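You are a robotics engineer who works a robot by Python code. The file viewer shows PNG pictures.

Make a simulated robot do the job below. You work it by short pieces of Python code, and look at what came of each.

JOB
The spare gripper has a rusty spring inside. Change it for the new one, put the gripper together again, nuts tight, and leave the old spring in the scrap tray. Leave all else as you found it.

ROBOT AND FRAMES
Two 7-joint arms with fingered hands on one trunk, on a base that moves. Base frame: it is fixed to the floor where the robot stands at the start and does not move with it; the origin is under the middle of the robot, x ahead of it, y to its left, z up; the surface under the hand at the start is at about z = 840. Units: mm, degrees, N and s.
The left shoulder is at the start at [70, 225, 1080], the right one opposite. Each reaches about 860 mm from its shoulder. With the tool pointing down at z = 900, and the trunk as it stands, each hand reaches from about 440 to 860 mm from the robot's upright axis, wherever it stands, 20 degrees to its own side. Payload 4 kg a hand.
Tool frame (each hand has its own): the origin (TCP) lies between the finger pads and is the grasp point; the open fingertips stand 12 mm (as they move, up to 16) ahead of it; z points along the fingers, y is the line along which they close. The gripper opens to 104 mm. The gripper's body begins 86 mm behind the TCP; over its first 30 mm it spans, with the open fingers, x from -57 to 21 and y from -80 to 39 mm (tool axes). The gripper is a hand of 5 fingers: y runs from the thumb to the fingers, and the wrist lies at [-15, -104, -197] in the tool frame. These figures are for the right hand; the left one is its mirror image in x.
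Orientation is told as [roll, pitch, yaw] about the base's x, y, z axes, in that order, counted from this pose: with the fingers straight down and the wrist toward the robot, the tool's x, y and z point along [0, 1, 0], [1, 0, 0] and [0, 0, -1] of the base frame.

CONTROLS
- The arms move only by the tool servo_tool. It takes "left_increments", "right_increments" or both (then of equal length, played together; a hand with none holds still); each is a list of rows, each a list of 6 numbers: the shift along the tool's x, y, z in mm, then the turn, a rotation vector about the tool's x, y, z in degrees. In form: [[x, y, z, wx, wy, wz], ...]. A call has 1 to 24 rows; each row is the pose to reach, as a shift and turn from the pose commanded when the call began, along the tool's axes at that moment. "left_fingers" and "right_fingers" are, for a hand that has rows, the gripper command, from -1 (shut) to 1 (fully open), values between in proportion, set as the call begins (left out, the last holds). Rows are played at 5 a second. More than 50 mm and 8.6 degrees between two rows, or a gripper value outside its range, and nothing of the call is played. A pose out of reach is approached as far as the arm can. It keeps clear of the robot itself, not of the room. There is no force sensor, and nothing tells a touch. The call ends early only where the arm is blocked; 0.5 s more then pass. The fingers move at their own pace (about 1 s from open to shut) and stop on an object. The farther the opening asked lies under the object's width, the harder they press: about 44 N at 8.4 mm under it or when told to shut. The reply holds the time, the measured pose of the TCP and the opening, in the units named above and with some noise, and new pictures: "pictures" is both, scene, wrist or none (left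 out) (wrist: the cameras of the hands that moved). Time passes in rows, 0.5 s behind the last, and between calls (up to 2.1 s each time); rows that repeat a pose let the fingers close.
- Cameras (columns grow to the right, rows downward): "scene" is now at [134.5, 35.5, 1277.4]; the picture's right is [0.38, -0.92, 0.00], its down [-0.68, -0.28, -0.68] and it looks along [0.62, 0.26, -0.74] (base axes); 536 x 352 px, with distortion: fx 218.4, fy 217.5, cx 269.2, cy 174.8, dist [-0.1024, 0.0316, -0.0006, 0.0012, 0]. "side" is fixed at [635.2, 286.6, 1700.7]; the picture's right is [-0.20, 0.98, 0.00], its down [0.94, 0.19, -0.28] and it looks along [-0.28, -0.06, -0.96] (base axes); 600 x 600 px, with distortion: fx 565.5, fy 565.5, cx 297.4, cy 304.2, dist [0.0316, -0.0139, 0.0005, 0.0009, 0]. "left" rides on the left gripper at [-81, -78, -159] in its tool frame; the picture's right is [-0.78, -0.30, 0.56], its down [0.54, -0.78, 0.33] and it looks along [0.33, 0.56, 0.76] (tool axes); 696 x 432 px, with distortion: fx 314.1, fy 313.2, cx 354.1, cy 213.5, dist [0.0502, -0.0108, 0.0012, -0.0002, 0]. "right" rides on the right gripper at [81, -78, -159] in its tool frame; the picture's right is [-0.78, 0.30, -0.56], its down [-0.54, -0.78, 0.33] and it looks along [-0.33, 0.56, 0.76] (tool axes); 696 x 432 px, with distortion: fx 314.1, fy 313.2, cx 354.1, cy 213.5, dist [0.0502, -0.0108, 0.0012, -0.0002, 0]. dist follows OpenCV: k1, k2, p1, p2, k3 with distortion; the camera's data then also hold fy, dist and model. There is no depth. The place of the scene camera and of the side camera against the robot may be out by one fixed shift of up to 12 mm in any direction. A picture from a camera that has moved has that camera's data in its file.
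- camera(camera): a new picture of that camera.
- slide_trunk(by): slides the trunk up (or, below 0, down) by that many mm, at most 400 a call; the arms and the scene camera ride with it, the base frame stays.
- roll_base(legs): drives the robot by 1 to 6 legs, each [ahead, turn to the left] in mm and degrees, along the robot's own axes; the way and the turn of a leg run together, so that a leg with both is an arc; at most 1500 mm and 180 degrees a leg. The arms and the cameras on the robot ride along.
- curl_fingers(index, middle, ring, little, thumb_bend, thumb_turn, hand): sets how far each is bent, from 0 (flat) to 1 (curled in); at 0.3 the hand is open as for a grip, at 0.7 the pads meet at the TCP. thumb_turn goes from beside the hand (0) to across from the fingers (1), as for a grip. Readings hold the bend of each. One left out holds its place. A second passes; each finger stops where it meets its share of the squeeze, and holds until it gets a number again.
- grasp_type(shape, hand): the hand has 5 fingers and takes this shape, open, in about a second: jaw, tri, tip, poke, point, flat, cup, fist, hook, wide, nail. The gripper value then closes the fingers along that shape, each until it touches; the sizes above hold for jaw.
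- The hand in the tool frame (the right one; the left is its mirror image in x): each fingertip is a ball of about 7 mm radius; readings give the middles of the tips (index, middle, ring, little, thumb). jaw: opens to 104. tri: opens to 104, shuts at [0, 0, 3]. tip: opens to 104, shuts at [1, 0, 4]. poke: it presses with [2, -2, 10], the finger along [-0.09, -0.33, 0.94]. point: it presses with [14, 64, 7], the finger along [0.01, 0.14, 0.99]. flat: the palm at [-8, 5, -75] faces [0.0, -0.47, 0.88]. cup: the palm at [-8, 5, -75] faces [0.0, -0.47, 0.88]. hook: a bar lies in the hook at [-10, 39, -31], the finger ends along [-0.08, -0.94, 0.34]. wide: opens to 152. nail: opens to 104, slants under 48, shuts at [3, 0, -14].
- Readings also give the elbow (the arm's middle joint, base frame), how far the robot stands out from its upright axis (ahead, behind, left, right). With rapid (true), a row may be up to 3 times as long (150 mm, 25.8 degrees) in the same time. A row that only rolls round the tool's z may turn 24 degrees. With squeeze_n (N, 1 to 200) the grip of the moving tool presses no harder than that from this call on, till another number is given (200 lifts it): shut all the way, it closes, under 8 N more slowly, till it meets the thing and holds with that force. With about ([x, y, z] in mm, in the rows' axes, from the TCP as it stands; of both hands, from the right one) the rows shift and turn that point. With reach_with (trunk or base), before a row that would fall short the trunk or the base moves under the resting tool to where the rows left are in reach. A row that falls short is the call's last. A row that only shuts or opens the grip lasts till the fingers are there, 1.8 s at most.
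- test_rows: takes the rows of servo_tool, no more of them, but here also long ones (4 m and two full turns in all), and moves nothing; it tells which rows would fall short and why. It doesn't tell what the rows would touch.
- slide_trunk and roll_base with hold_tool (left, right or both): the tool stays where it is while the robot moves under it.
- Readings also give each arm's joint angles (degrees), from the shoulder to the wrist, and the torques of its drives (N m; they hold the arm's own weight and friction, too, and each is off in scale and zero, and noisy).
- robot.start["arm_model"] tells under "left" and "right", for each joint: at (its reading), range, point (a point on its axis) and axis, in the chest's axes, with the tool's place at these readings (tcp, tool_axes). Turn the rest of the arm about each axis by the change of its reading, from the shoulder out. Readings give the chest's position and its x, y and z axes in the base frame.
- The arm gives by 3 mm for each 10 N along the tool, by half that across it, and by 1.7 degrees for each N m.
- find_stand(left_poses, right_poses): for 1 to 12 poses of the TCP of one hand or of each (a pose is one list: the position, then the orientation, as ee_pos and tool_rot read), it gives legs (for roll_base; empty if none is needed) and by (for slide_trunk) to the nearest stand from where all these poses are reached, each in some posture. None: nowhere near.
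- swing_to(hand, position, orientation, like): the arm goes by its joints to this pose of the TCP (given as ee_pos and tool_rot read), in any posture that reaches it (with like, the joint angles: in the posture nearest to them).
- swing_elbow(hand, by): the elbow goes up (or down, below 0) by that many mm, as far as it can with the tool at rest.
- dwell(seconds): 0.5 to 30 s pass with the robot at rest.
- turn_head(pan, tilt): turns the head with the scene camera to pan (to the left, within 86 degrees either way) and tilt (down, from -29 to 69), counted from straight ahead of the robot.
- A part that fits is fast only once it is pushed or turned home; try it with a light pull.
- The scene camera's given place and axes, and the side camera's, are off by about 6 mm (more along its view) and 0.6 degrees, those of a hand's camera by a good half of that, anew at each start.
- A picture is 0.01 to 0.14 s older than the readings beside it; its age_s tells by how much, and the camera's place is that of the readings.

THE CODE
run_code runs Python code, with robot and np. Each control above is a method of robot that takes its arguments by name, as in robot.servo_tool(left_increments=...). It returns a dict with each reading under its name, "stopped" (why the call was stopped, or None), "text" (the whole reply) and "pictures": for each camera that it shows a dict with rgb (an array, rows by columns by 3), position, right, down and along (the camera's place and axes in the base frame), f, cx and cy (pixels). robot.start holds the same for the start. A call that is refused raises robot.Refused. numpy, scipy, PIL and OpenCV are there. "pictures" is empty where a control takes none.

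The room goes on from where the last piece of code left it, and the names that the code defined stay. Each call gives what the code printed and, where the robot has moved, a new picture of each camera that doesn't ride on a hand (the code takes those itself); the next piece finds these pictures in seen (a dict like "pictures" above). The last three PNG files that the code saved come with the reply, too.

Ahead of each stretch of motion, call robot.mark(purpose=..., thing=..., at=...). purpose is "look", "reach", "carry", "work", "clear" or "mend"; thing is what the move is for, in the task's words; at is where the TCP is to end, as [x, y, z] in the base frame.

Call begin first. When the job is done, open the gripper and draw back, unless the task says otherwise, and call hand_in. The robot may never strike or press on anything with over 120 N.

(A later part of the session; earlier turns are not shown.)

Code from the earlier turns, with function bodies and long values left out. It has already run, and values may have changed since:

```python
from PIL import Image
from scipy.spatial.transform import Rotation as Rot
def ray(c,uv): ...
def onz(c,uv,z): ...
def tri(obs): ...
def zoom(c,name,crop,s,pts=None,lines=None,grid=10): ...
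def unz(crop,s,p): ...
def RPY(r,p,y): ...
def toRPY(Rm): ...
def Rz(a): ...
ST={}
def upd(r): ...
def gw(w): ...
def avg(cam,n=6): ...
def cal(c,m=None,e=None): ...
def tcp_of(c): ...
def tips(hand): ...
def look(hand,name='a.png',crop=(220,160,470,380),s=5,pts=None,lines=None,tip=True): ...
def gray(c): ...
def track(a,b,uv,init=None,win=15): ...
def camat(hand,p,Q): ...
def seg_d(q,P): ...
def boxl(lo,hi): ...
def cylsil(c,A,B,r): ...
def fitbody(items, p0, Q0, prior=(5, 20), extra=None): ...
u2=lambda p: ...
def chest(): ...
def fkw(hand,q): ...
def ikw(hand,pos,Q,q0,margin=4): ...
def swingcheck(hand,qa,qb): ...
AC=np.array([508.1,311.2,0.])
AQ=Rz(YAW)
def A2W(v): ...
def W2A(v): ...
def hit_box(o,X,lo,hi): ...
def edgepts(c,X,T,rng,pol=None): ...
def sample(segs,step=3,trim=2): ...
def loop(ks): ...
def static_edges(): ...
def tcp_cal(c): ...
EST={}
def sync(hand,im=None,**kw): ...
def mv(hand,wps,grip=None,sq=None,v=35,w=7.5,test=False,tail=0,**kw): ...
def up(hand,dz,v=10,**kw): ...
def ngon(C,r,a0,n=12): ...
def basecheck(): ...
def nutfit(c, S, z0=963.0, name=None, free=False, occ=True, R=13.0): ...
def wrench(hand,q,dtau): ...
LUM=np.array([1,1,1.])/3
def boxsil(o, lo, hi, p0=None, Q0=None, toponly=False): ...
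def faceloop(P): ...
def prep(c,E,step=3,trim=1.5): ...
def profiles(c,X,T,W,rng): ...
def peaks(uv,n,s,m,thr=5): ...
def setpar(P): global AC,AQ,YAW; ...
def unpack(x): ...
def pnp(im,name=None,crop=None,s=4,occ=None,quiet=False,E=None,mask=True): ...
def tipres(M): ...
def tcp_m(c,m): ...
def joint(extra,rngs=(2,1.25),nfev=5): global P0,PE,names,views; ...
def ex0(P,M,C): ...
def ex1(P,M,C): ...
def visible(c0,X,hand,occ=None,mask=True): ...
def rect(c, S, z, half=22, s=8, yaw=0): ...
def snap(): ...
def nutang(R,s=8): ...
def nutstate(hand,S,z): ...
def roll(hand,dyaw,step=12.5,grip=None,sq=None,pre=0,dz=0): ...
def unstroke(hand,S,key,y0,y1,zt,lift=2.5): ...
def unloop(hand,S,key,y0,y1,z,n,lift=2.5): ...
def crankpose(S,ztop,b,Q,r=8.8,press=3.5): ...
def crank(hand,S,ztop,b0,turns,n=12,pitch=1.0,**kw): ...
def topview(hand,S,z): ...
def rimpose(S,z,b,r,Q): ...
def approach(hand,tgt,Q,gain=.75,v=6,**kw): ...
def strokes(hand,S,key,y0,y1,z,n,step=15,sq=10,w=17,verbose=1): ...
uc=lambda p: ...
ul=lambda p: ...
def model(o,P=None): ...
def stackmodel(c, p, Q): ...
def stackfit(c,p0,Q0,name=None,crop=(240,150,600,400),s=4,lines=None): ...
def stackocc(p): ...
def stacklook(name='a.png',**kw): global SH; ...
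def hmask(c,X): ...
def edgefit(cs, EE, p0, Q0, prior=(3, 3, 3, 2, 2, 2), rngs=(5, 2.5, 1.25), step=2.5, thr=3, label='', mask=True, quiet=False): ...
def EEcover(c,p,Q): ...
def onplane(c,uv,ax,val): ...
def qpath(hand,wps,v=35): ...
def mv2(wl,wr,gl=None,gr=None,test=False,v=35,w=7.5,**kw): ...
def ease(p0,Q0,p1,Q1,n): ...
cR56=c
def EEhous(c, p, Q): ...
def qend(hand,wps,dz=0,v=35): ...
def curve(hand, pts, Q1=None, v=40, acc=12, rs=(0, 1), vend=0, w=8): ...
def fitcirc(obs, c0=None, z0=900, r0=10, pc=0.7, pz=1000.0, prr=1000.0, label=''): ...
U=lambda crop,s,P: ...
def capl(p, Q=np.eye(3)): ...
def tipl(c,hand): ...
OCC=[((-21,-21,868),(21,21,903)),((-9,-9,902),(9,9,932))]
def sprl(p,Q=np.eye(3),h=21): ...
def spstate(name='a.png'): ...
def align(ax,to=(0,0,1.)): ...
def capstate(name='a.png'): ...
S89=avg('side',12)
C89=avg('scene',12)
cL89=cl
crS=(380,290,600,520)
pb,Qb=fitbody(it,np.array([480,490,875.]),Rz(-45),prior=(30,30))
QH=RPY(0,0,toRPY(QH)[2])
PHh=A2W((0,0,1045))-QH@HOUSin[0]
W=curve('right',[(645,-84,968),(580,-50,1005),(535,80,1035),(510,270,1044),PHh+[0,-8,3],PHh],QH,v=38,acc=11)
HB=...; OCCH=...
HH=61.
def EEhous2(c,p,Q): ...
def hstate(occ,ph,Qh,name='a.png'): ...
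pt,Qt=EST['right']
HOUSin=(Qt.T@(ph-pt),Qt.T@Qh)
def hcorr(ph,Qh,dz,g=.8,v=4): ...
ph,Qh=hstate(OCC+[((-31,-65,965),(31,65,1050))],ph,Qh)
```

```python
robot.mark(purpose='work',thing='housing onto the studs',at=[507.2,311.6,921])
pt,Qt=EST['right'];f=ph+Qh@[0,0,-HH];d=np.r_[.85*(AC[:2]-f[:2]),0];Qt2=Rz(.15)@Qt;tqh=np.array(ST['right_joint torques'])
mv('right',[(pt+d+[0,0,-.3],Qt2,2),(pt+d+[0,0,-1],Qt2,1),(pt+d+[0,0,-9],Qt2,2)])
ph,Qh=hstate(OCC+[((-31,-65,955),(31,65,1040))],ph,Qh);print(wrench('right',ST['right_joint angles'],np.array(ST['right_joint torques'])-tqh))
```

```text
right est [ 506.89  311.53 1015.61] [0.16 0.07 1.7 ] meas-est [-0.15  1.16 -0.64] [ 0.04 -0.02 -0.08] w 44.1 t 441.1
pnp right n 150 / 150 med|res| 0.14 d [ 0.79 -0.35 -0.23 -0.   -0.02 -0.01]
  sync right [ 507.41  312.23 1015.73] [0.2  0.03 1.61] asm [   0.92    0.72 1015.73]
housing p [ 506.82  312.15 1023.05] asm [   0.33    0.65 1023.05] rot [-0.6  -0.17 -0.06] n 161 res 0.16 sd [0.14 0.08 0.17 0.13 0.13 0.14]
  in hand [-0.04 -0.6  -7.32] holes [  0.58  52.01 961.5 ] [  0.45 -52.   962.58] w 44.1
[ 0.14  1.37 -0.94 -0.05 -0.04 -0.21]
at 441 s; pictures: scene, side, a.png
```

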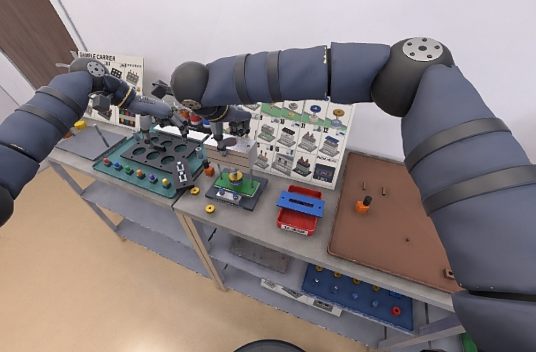

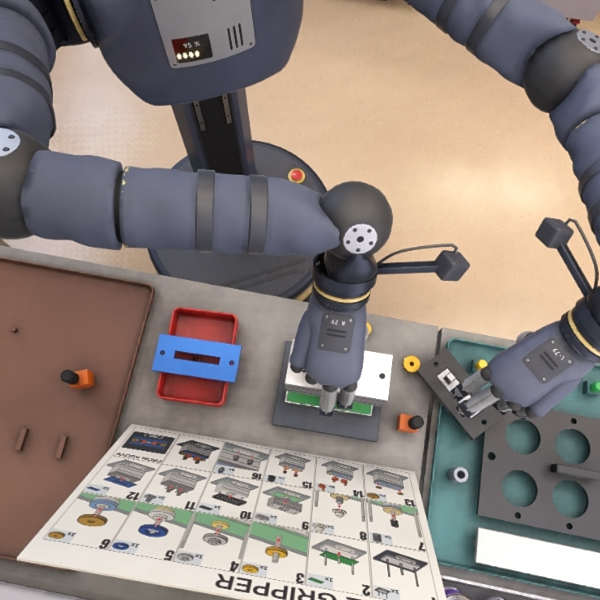

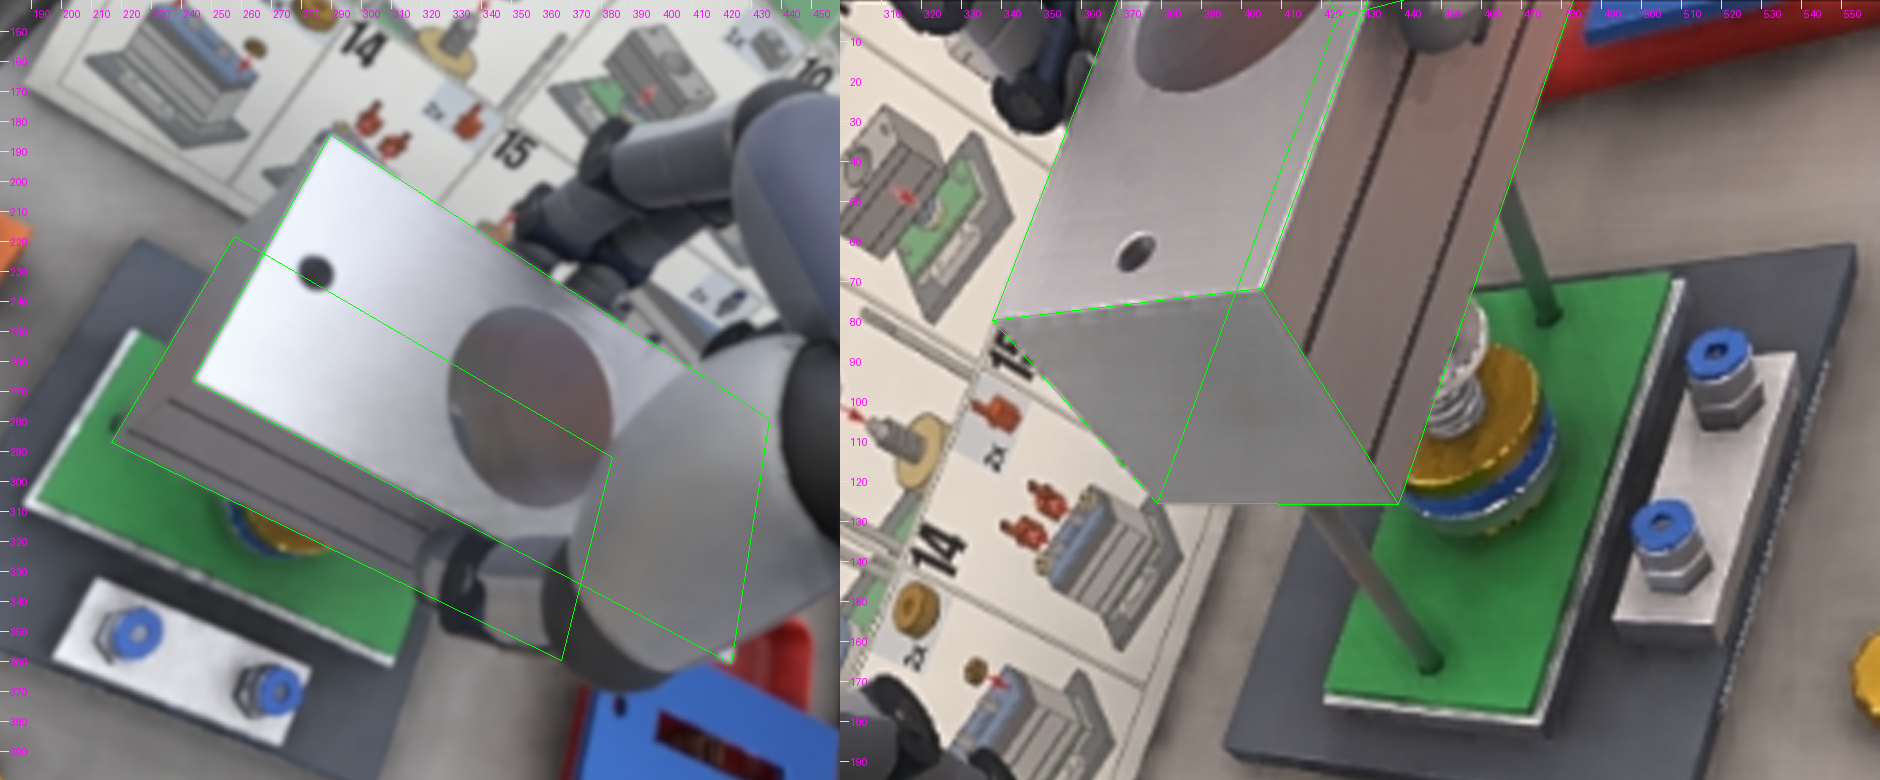

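```python
pt,Qt=EST['right']
mv('right',[(pt+[-.3,-.6,-12],Qt,4),(pt+[-.3,-.6,-54],Qt,7)])
ph,Qh=hstate(OCC+[((-31,-65,900),(31,65,985))],ph,Qh);print(wrench('right',ST['right_joint angles'],np.array(ST['right_joint torques'])-tqh))
```

```text
right est [507.11 311.63 961.73] [0.2  0.03 1.61] meas-est [-0.82  1.46  0.7 ] [ 0.03 -0.01 -0.12] w 44.4 t 443.6
pnp right n 128 / 132 med|res| 0.16 d [ 1.47 -0.33 -0.34 -0.   -0.02  0.02]
  sync right [506.45 312.07 962.63] [ 0.23 -0.    1.5 ] asm [ -0.04   0.6  962.63]
housing p [506.34 311.6  968.7 ] asm [ -0.17   0.12 968.7 ] rot [-0.31  0.02 -0.23] n 129 res 0.12 sd [0.17 0.09 0.33 0.21 0.13 0.17]
  in hand [-0.45 -0.12 -6.07] holes [  0.03  51.8  907.41] [ -0.41 -52.22 907.96] w 44.4
[-1.68  0.64 -0.45 -0.   -0.16 -0.05]
at 444 s; pictures: scene, side, a.png
```

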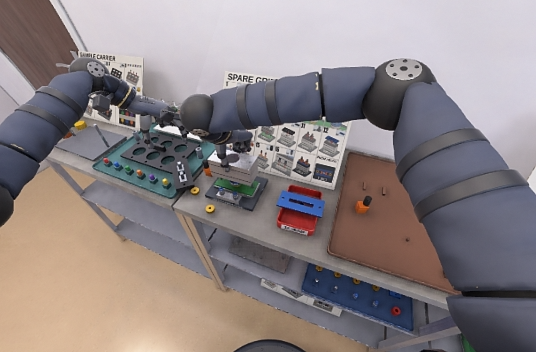

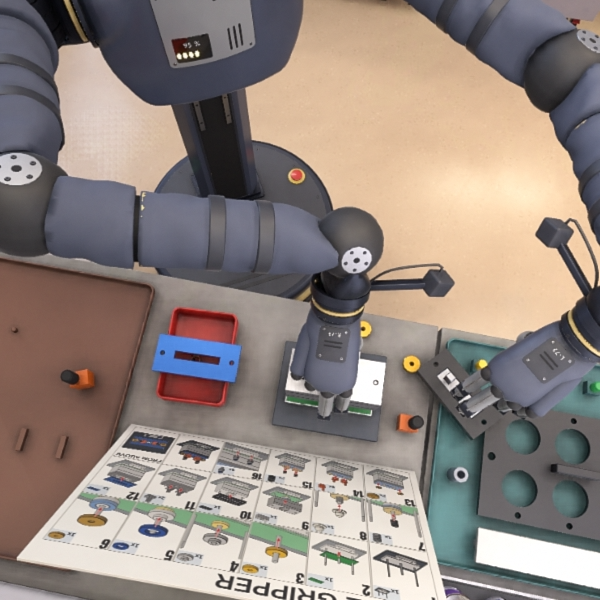

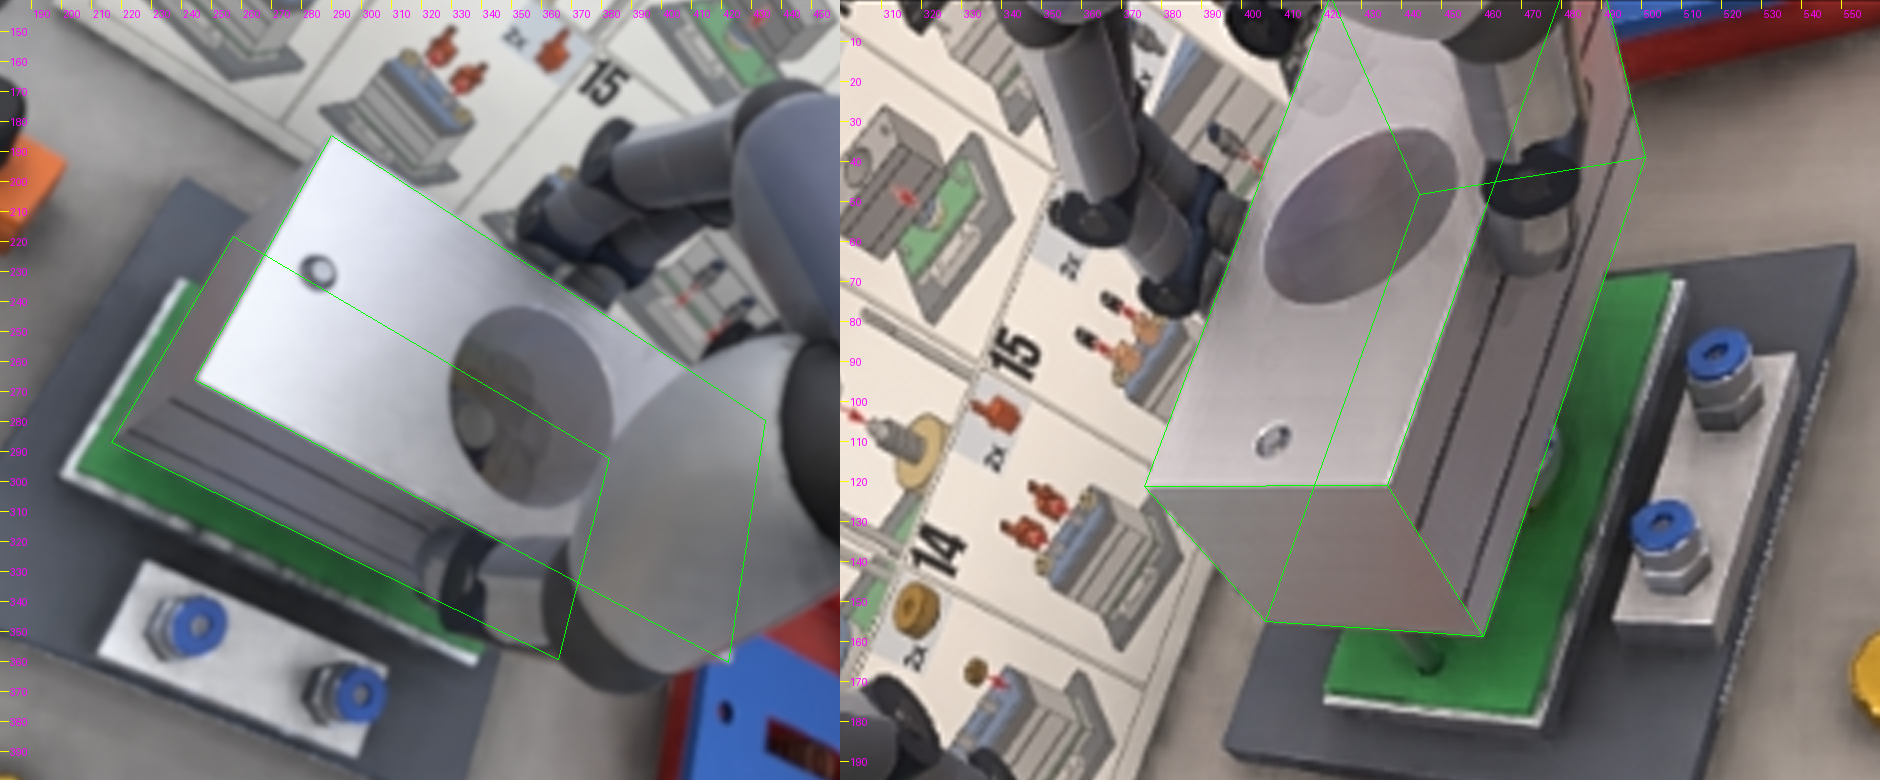

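```python
pt,Qt=EST['right']
mv('right',[(pt+[0.1,-.3,-12],Qt,4),(pt+[.1,-.3,-35],Qt,6),(pt+[.1,-.3,-46],Qt,3)])
OCCS=[((-31,-65,868),(31,65,931))]
ph,Qh=hstate(OCCS,ph,Qh);print(wrench('right',ST['right_joint angles'],np.array(ST['right_joint torques'])-tqh))
```

```text
right est [506.55 311.77 916.63] [ 0.23 -0.    1.5 ] meas-est [-0.08  0.16  5.45] [ 0.13 -0.07  0.14] w 44.3 t 446.2
pnp right n 71 / 74 med|res| 0.14 d [ 0.48 -0.02 -0.11  0.01 -0.02 -0.  ]
  sync right [506.86 311.77 922.07] [ 0.37 -0.09  1.64] asm [  0.35   0.28 922.07]
housing p [506.64 312.07 928.69] asm [  0.14   0.59 928.69] rot [ 1.11 -0.55  0.03] n 111 res 0.11 sd [0.19 0.09 0.36 0.26 0.16 0.19]
  in hand [ 0.35 -0.2  -6.61] holes [  0.71  53.76 868.7 ] [  0.77 -50.24 866.68] w 44.3
[ -1.89   0.15 -12.25  -0.02  -0.18  -0.09]
at 446 s; pictures: scene, side, a.png
```

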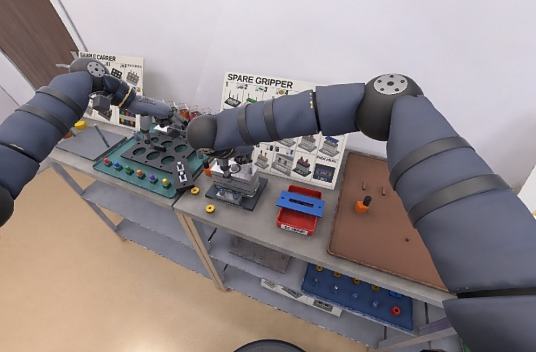

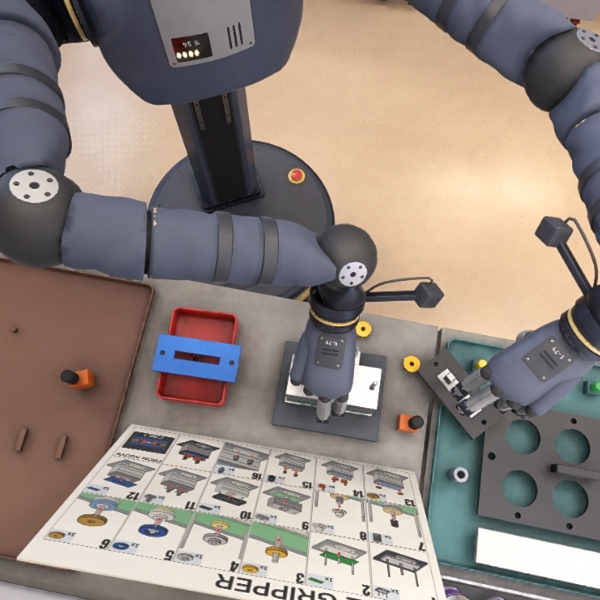

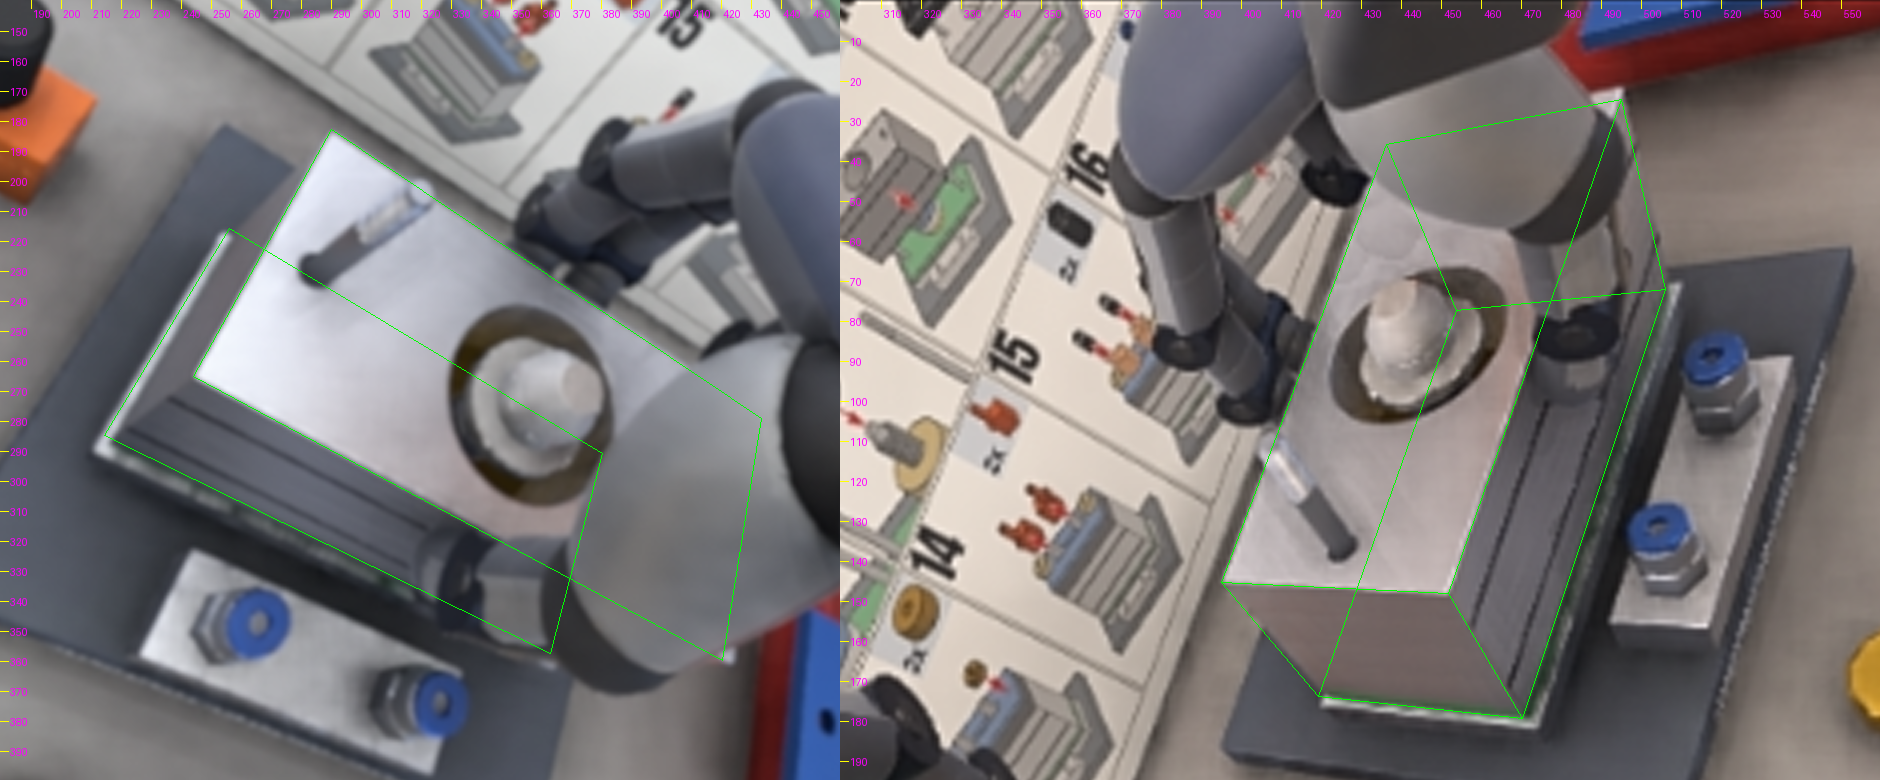

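```python
robot.mark(purpose='clear',thing='housing',at=[506,311,990])
pt,Qt=EST['right']
mv('right',[(pt+[0,0,2.5],Qt,3),(pt+[0,0,4],Qt,3),(pt+[0,0,12],Qt,8),(pt+[0,0,34],Qt,22)],grip=gw(76))
R100=avg('right',10);c=sync('right',R100,occ=OCCS);edgefit(c,EEhous,A2W((0,0,930.2)),AQ,label='housing now');edgefit(cR56,EEhous,A2W((0,0,930.2)),AQ,label='housing at first')
robot.mark(purpose='reach',thing='blue cover',at=[503,107,915])
W=curve('right',[(506.5,308,978),(506,280,994),(505,225,992),(503.5,140,950),(503,107,915)],RPY(0,0,2.6),v=38,acc=22)
print([w[0].round().tolist() for w in W]);mv('right',W)
L100=avg('left',12);cl=sync('left',L100,occ=OCCS);cL100=cl
edgefit(cl,lambda c,p,Q:EEhous(c,p,Q),A2W((0,0,930.2)),AQ,label='housing now (left cam)')
zoom(cl,'a.png',(370,0,570,210),5,lines=[A2W((0,0,930.2))+L@AQ.T for L in HB[:2]])
crP=(350,225,525,370);zoom(cl,'b.png',crP,8)
S100=avg('side',10);zoom(cal(S100),'c.png',crS,5)
```

```text
right est [506.86 311.77 956.07] [ 0.37 -0.09  1.64] meas-est [-0.68 -2.1  -6.06] [-0.17  0.07  0.03] w 78.5 t 448.2
pnp right n 71 / 79 med|res| 0.16 d [ 0.35  0.69 -0.45  0.02 -0.01 -0.  ]
  sync right [506.12 309.89 950.27] [ 0.22 -0.03  1.66] asm [ -0.45  -1.58 950.27]
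housing now p [506.31 312.11 929.72] asm [ -0.18   0.64 929.72] rot [ 0.25  0.24 -0.13] n 62 res 0.03 sd [0.8  0.2  2.05 0.86 1.3  0.27]
housing at first p [506.8  312.03 930.07] asm [  0.3    0.55 930.07] rot [0.33 0.37 0.1 ] n 83 res 0.04 sd [0.65 0.16 2.05 0.84 1.35 0.25]
[[506.0, 309.0, 970.0], [506.0, 289.0, 992.0], [506.0, 255.0, 994.0], [505.0, 222.0, 992.0], [504.0, 190.0, 982.0], [504.0, 161.0, 965.0], [503.0, 134.0, 945.0], [503.0, 115.0, 926.0], [503.0, 107.0, 915.0]]
right est [503. 107. 915.] [0.  0.  2.6] meas-est [ 1.15  1.58 -0.4 ] [ 0.06 -0.14  0.1 ] w 78.5 t 450.5
pnp left n 141 / 148 med|res| 0.1 d [ 0.48 -1.19 -0.26 -0.02  0.    0.01]
  sync left [475.61 499.01 999.47] [ -0.21   0.14 -42.64] asm [-24.25 188.51 999.47]
housing now (left cam) p [505.59 312.58 931.13] asm [ -0.89   1.13 931.13] rot [-0.14 -0.15 -0.39] n 137 res 0.06 sd [0.49 0.56 0.79 0.26 0.32 0.17]
at 451 s; pictures: scene, side, a.png, b.png, c.png
```

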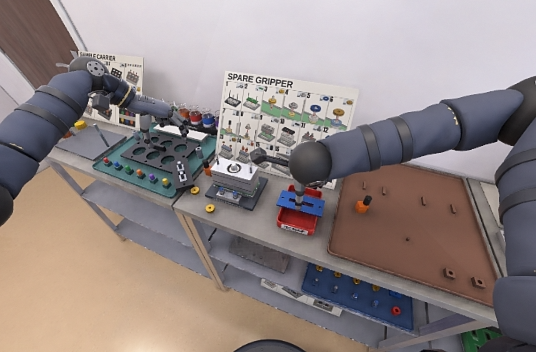

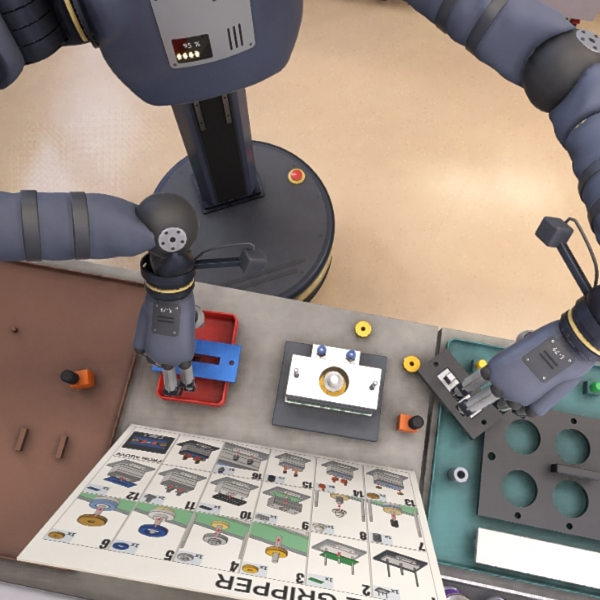

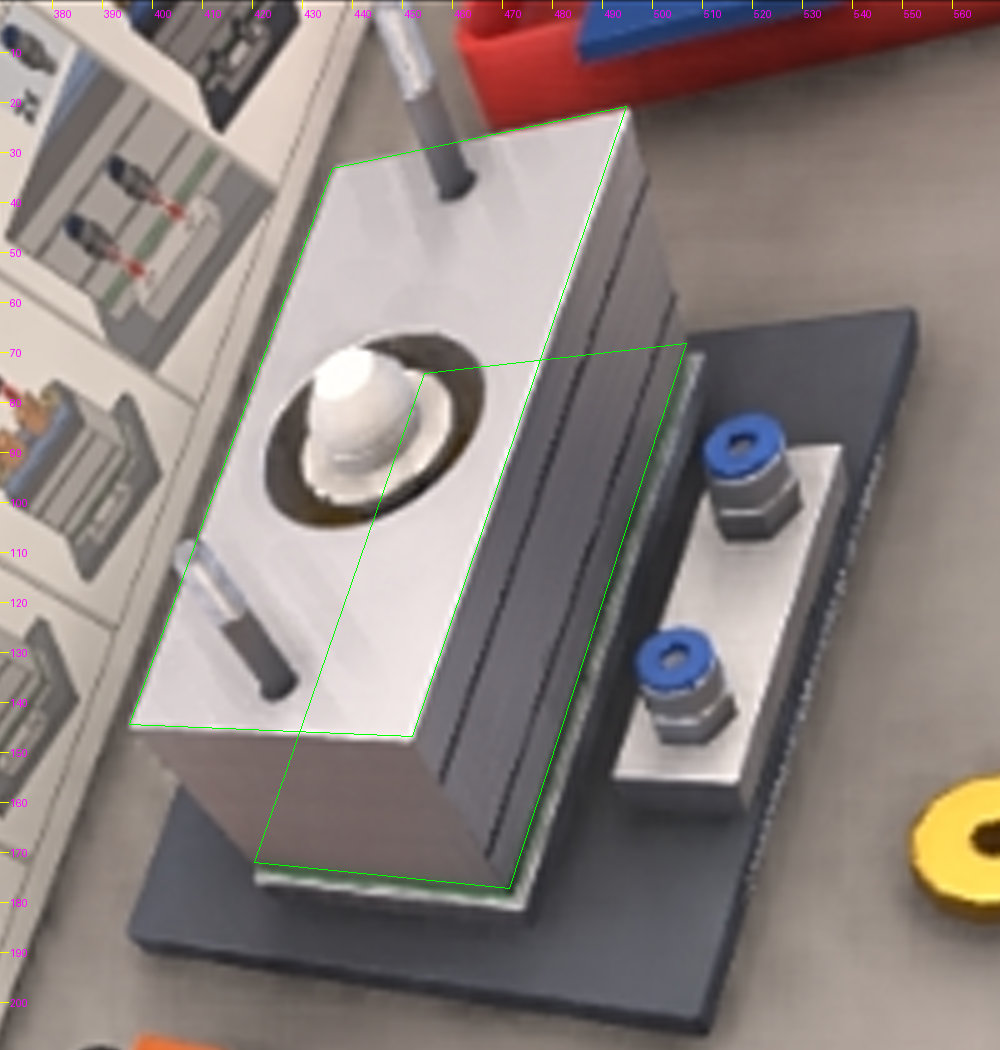

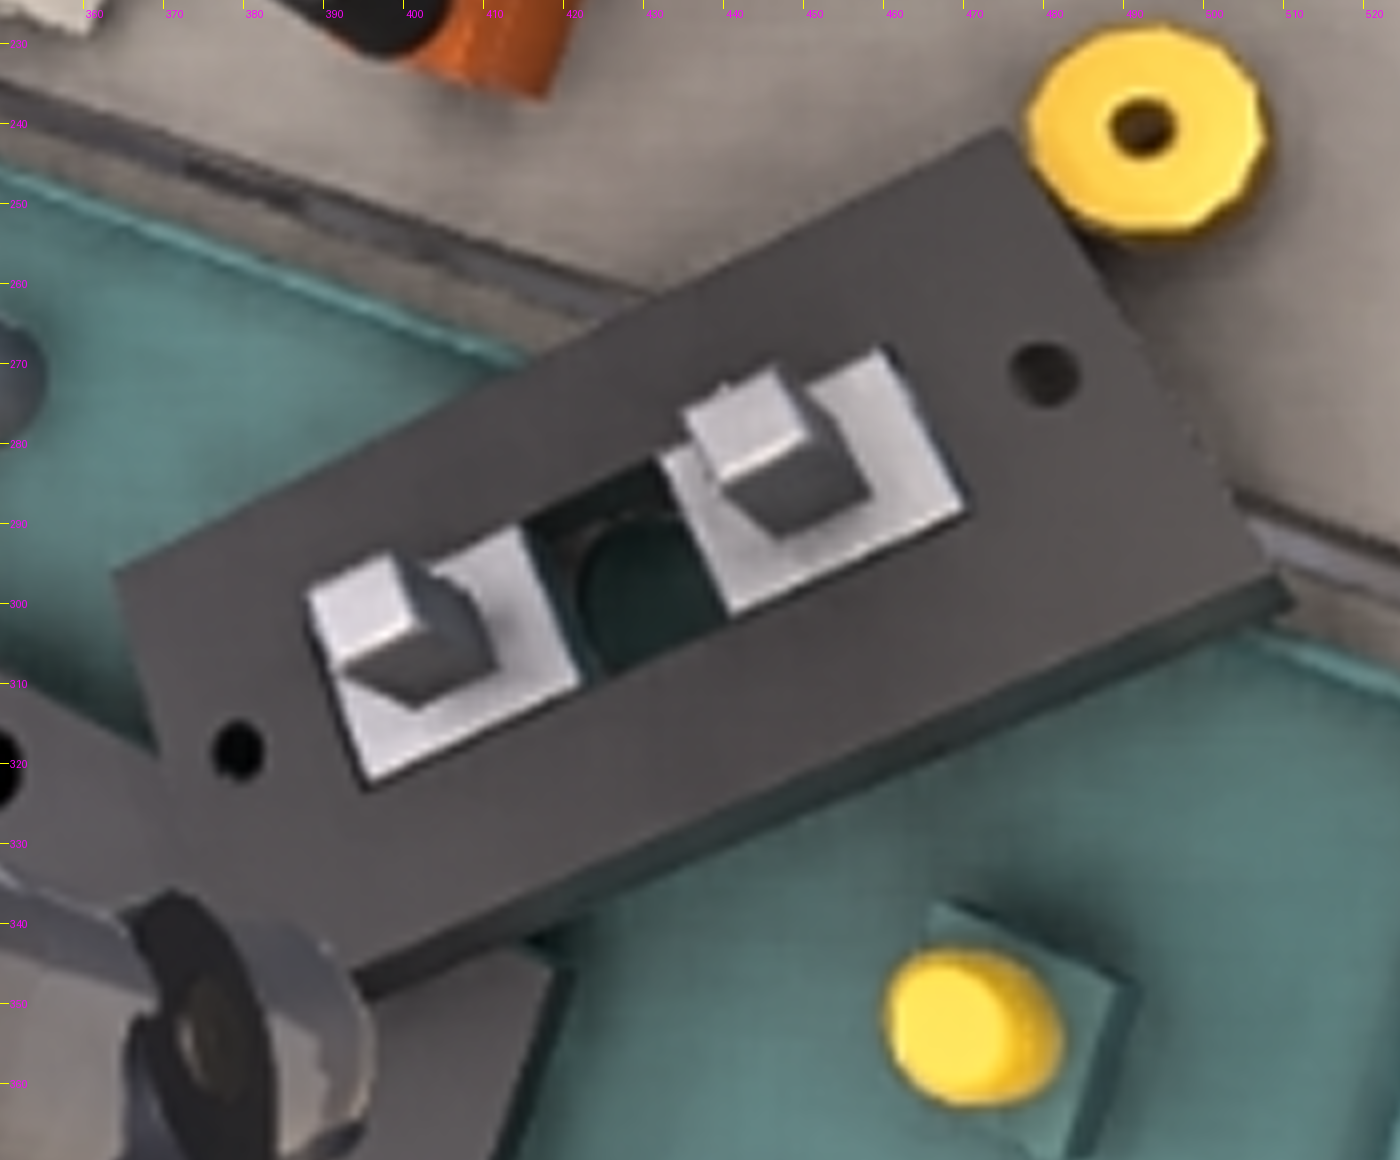

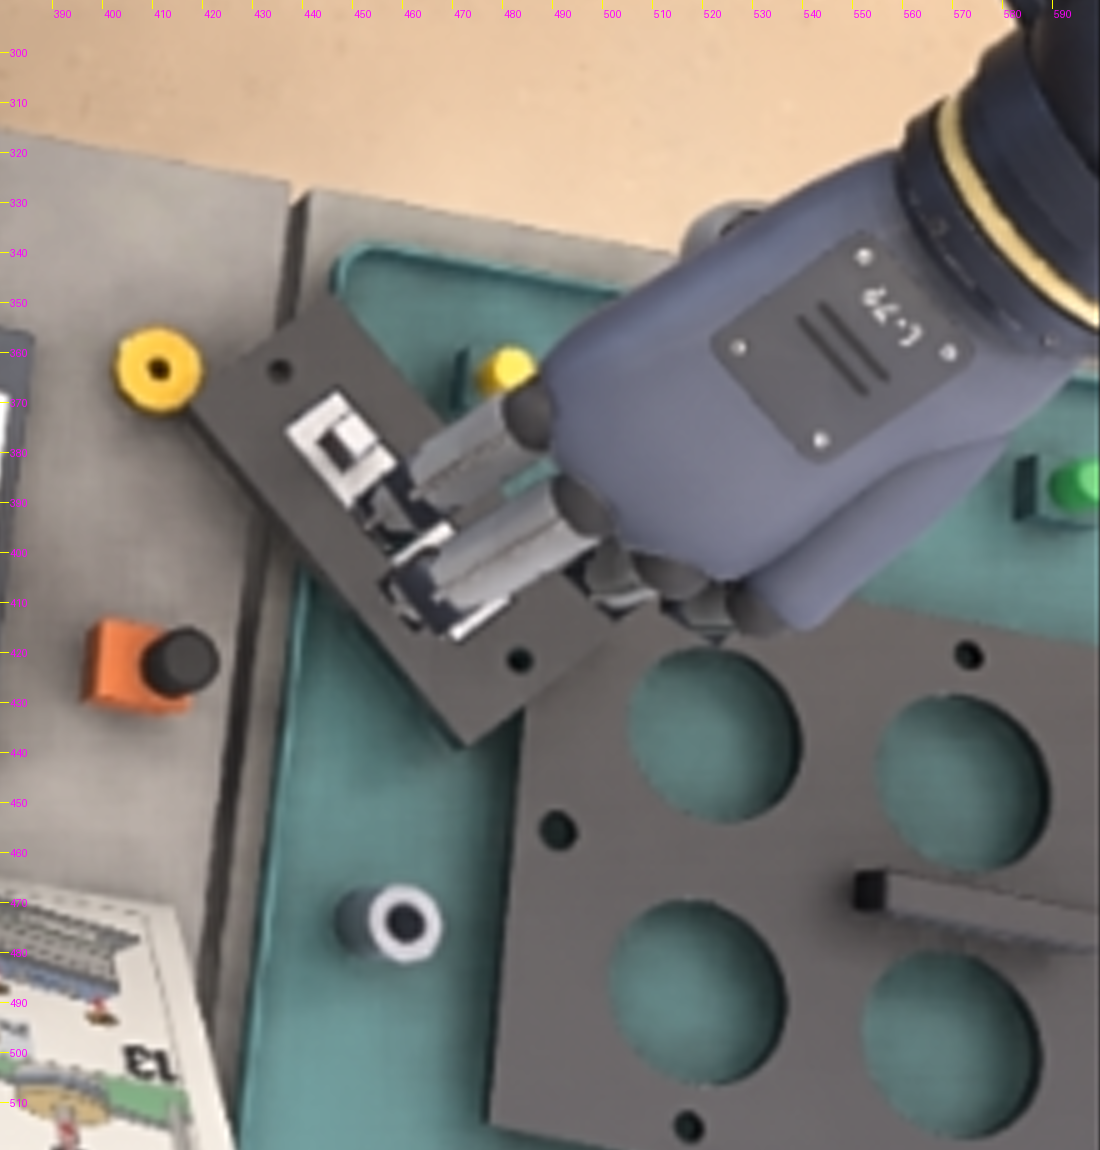

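```python
cs=cal(S89);cc=cal(C89)
it=[(cs,'p',m,unz(crS,6,p),.5) for m,p in [((0,-52,0),(336,443)),((0,52,0),(624,792)),((28,62,0),(560,893))]]
it+=[(cL100,'p',m,unz(crP,8,p),.3) for m,p in [((28,-62,0),(1003,125)),((-28,-62,0),(1278,572)),((28,62,0),(113,575)),((0,-52,0),(1044,374)),((0,52,0),(238,750))]]
it+=[(cL89,'p',m,unz((280,160,560,360),5,p),.4) for m,p in [((0,-52,0),(1062,416)),((28,-62,0),(1102,274)),((-28,-62,0),(1146,563))]]
it+=[(cc,'p',m,unz((90,100,230,220),6,p),1.) for m,p in [((0,-52,0),(569,510)),((28,-62,0),(627,513)),((-28,-62,0),(520,538))]]
pb,Qb=fitbody(it,pb,Qb,prior=(30,30));print(pb,Rot.from_matrix(Qb).as_euler('xyz',degrees=True),Qb[:,2])
def inpl(c,uv,ax,val,p=None,Q=None):
    p=pb if p is None else p;Q=Qb if Q is None else Q
    o=Q.T@(c['position']-p);d=Q.T@ray(c,uv);return np.round(o+d*(val-o[ax])/d[ax],1)
print('bottom',inpl(cL100,unz(crP,8,(1296,603)),0,-28),inpl(cL100,unz(crP,8,(800,812)),0,-28))
print('slides',[inpl(cL100,unz(crP,8,p),2,-.5).tolist() for p in[(880,347),(964,506),(734,614),(660,455),(517,524),(580,680),(371,784)]])
print('pegs',[inpl(cL100,unz(crP,8,p),2,22.5).tolist() for p in[(683,411),(774,369),(808,437),(716,478),(307,594),(387,555),(416,622),(335,661)]])
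print('peg feet',[inpl(cL100,unz(crP,8,p),2,-.5).tolist() for p in[(872,497),(783,541),(499,669),(416,711)]])
for nm,pl,ps in [('yellow pin',(940,1022),(610,452)),('grey corner',(555,965),None)]:
    if ps: print(nm,tri([(cL100,unz(crP,8,pl)),(cs,unz(crS,6,ps))]))
    else: print(nm,[onz(cL100,unz(crP,8,pl),z) for z in (855,860)])
print(tri([(cL100,np.array([696,642])/2-.25),(cs,unz(crS,6,(669,997)))]), tri([(cL100,np.array([779,800])/2-.25),(cs,unz(crS,6,(869,730)))]))
print('corners',[np.round(pb+Qb@[x,y,0],1) for x in(-28,28) for y in(-62,62)])
```

```text
res [ 0.3  1.   0.4  0.2  0.5  1.9  1.1  0.   0.3 -1.1 -1.  -0.4  0.7 -0.5  1.1  0.5 -0.4  0.8 -0.1 -0.1 -1.   0.1 -1.1 -0.2 -0.9 -0.6 -1.8 -0.1] sd [0.2  0.11 0.62 0.61 0.68 0.13]
[476.64 495.88 873.2 ] [  4.72   4.84 -43.14] [ 0.01 -0.12  0.99]
bottom [-28.  -61.7 -13.7] [-28.   -4.8 -13.1]
slides [[10.8, -37.6, -0.5], [-9.3, -37.5, -0.5], [-9.6, -9.6, -0.5], [10.6, -9.5, -0.5], [10.6, 9.6, -0.5], [-9.1, 9.7, -0.5], [-9.9, 37.7, -0.5]]
pegs [[4.5, -17.9, 22.5], [4.3, -28.7, 22.5], [-3.9, -28.6, 22.5], [-3.6, -18.1, 22.5], [4.6, 29.6, 22.5], [4.6, 19.1, 22.5], [-3.7, 18.7, 22.5], [-3.7, 29.1, 22.5]]
peg feet [[-4.2, -29.1, -0.5], [-4.5, -18.1, -0.5], [-4.1, 18.2, -0.5], [-4.4, 29.5, -0.5]]
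yellow pin (array([430.15, 524.47, 871.77]), [1.13, 0.66])
grey corner [array([476.14, 541.68, 855.  ]), array([474.23, 540.83, 860.  ])]
(array([555.56, 553.16, 862.35]), [0.47, 0.37]) (array([483.28, 595.03, 861.84]), [0.71, 0.44])
corners [array([413.7, 470.2, 870.5]), array([498.8, 559.8, 880.6]), array([454.4, 432. , 865.8]), array([539.6, 521.6, 875.9])]
at 451 s; pictures: none, as the robot has not moved
```

```python
def EEblack(c,p,Q):
    W=lambda v:p+Q@np.array(v,float)
    E=[(W((28,-62,0)),W((28,62,0)),W((0,0,0)),-LUM),(W((-28,-62,0)),W((-28,62,0)),W((0,0,0)),LUM),(W((-28,-62,0)),W((28,-62,0)),W((0,0,0)),-LUM)]
    for s in(-1,1):
        E+=[(W((-10,s*9.7,-.3)),W((-10,s*37.6,-.3)),W((0,s*23,0)),LUM),(W((-10,s*9.7,-.3)),W((10,s*9.7,-.3)),W((0,s*23,0)),LUM)]
    E+=[(W((-10,-37.6,-.3)),W((10,-37.6,-.3)),W((0,-23,0)),LUM)]
    return E
pb2,Qb2=edgefit(cL100,EEblack,pb,Qb,label='black',prior=(1,1,.7,.7,.7,1),rngs=(2.5,1.25));print(Rot.from_matrix(Qb2).as_euler('xyz',degrees=True))
Q00=RPY(0,0,0);QB=Qb@Q00;TB=pb+Qb@[.7,2.5,-3];print(TB,toRPY(QB))
robot.mark(purpose='mend',thing='fallen black plate',at=[float(x) for x in TB])
W=curve('left',[TB+Qb[:,2]*70,TB+Qb[:,2]*24],QB,v=30,acc=14)
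print(qend('left',W+[(TB,QB)]))
if mv('left',W+[(TB,QB)],test=True):
    mv('left',W,grip=gw(66))
    L101=avg('left',10);c=cal(L101);pt,Qt=tcp_of(L101);c2=pnp(L101,occ=OCCS);print(pt,tcp_cal(c2)[0],toRPY(Qt));tips('left')
    p_,Q_=edgefit(c,EEblack,pb,Qb,label='black',prior=(3,3,1.5,.5,.5,1));print('tcp in plate',Q_.T@(pt-p_))
    zoom(c,'a.png',(270,150,540,400),5,lines=[np.array(e[:2]) for e in EEblack(c,p_,Q_)])
```

```text
black p [476.76 495.78 873.55] asm [-23.22 185.24 873.55] rot [  4.52   4.56 -45.33] n 132 res 0.11 sd [0.22 0.11 0.57 0.47 0.55 0.17]
[  4.52   4.56 -43.3 ]
[478.85 497.57 870.37] [  4.72   4.84 -43.14]
(array([ 74.,  33., -70.,  61.,  95., -69., -54.]), array([0.]))
7 every row is in reach
left fingertips at the last pose, as now bent (base frame): [[504.0, 463.0, 862.0], [518.0, 475.0, 864.0], [491.0, 515.0, 928.0], [497.0, 524.0, 936.0], [445.0, 532.0, 871.0]]
left est [478.98 494.75 894.2 ] [  4.72   4.84 -43.14] meas-est [-1.32  3.69  0.24] [ 0.29 -0.3  -0.26] w 67.6 t 452.1
pnp left n 82 / 88 med|res| 0.15 d [ 0.29 -0.51 -0.01 -0.01  0.02  0.01]
[477.5  497.88 893.6 ] [477.74 497.35 893.54] [  5.01   4.55 -43.4 ]
tips [[-9.0, 40.3, 3.7], [9.1, 40.3, 4.0], [24.6, -7.6, -55.2], [35.7, -8.0, -61.7], [-0.3, -41.1, 3.4]] w 67.6 tq [17.05, 2.18, 8.25, 2.57, 0.49, 0.66, 0.15]
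black p [476.55 496.46 874.12] asm [-23.4  185.93 874.12] rot [  4.79   4.99 -45.38] n 71 res 0.1 sd [0.33 0.13 0.63 0.38 0.46 0.23]
tcp in plate [-1.97  3.3  19.17]
at 452 s; pictures: scene, side, a.png
```

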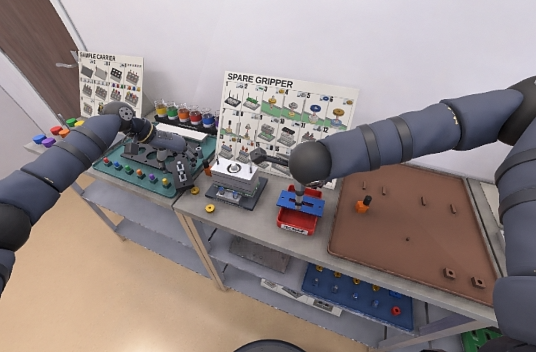

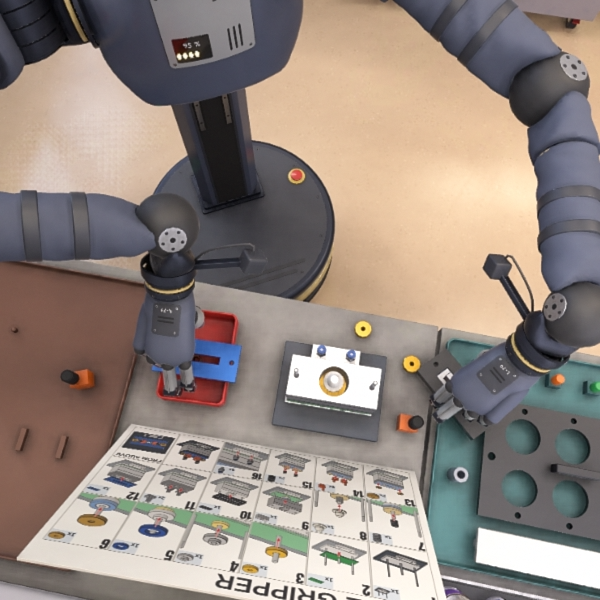

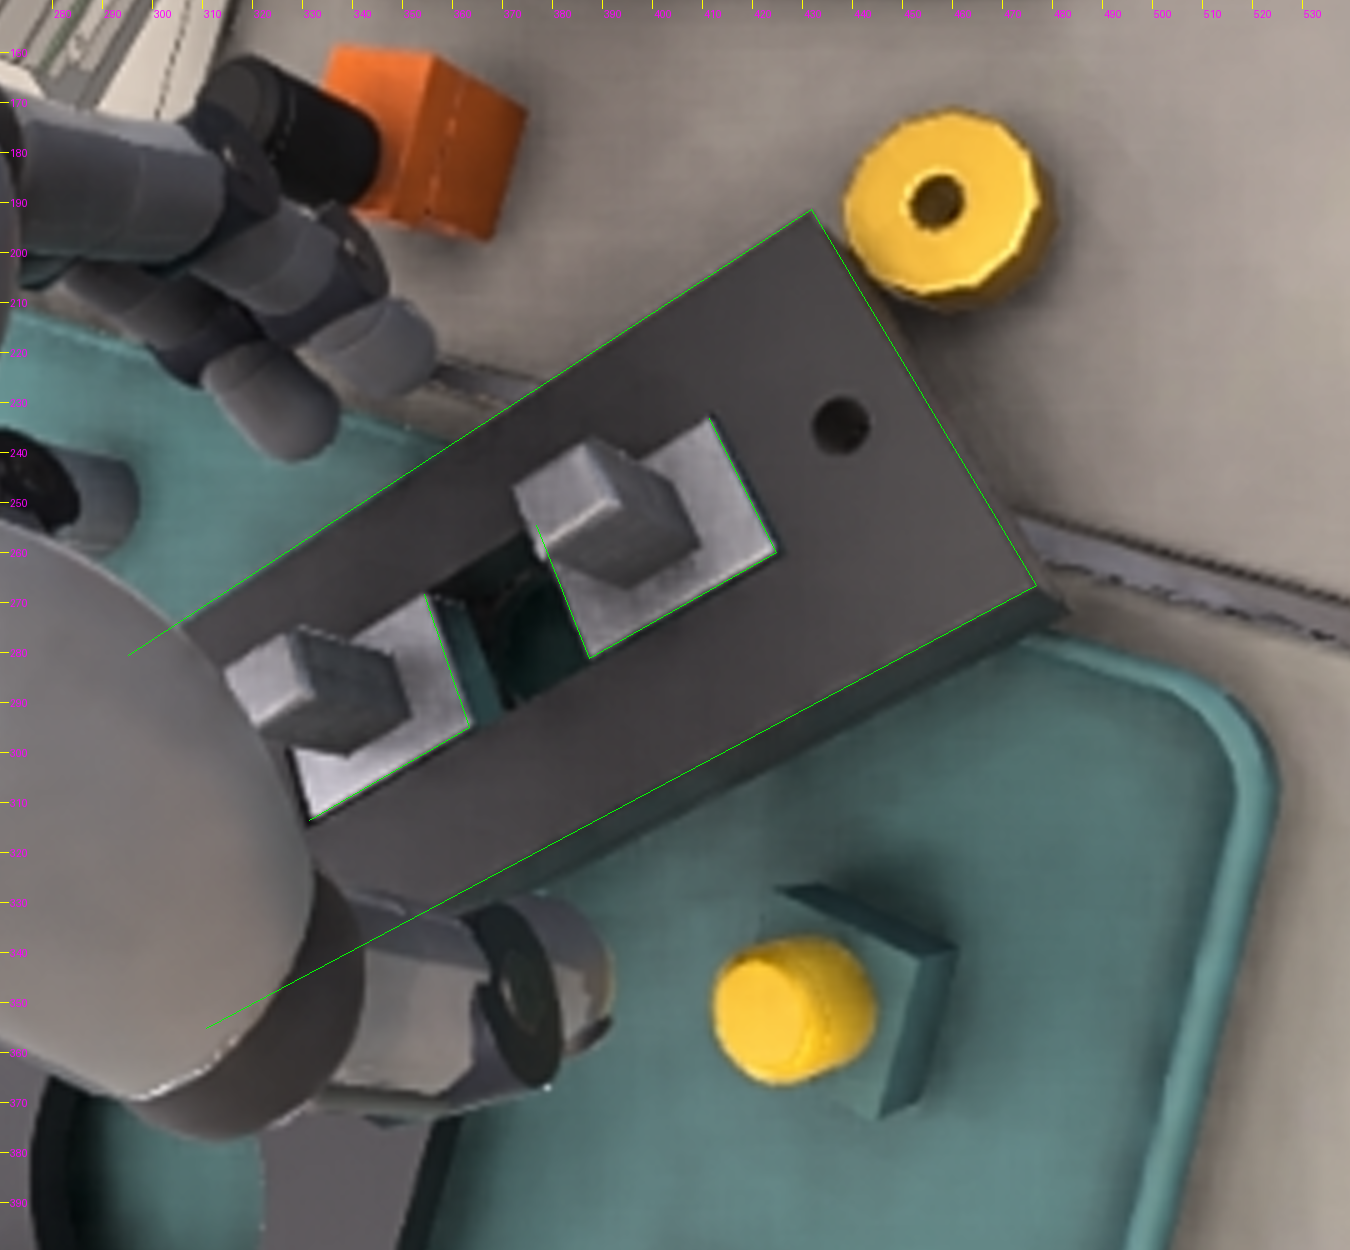

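```python
capL=tri([(cL100,np.array([781,440])/2-.25),(cs,unz(crS,6,(222,793)))]);print(capL)
Tt=p_+Q_@[.5,2.5,-3];print('cap in tool frame at the grip',(Qt.T@(capL[0]-Tt)).round(1))
S101=avg('side',8);zoom(cal(S101),'a.png',(385,370,495,450),12)
# knuckle of the index from the two cameras
zoom(c,'b.png',(280,150,380,250),10)
```

```text
(array([533.15, 438.23, 889.69]), [0.62, 0.47])
cap in tool frame at the grip [ -4.   79.2 -25.2]
at 452 s; pictures: a.png, b.png
```

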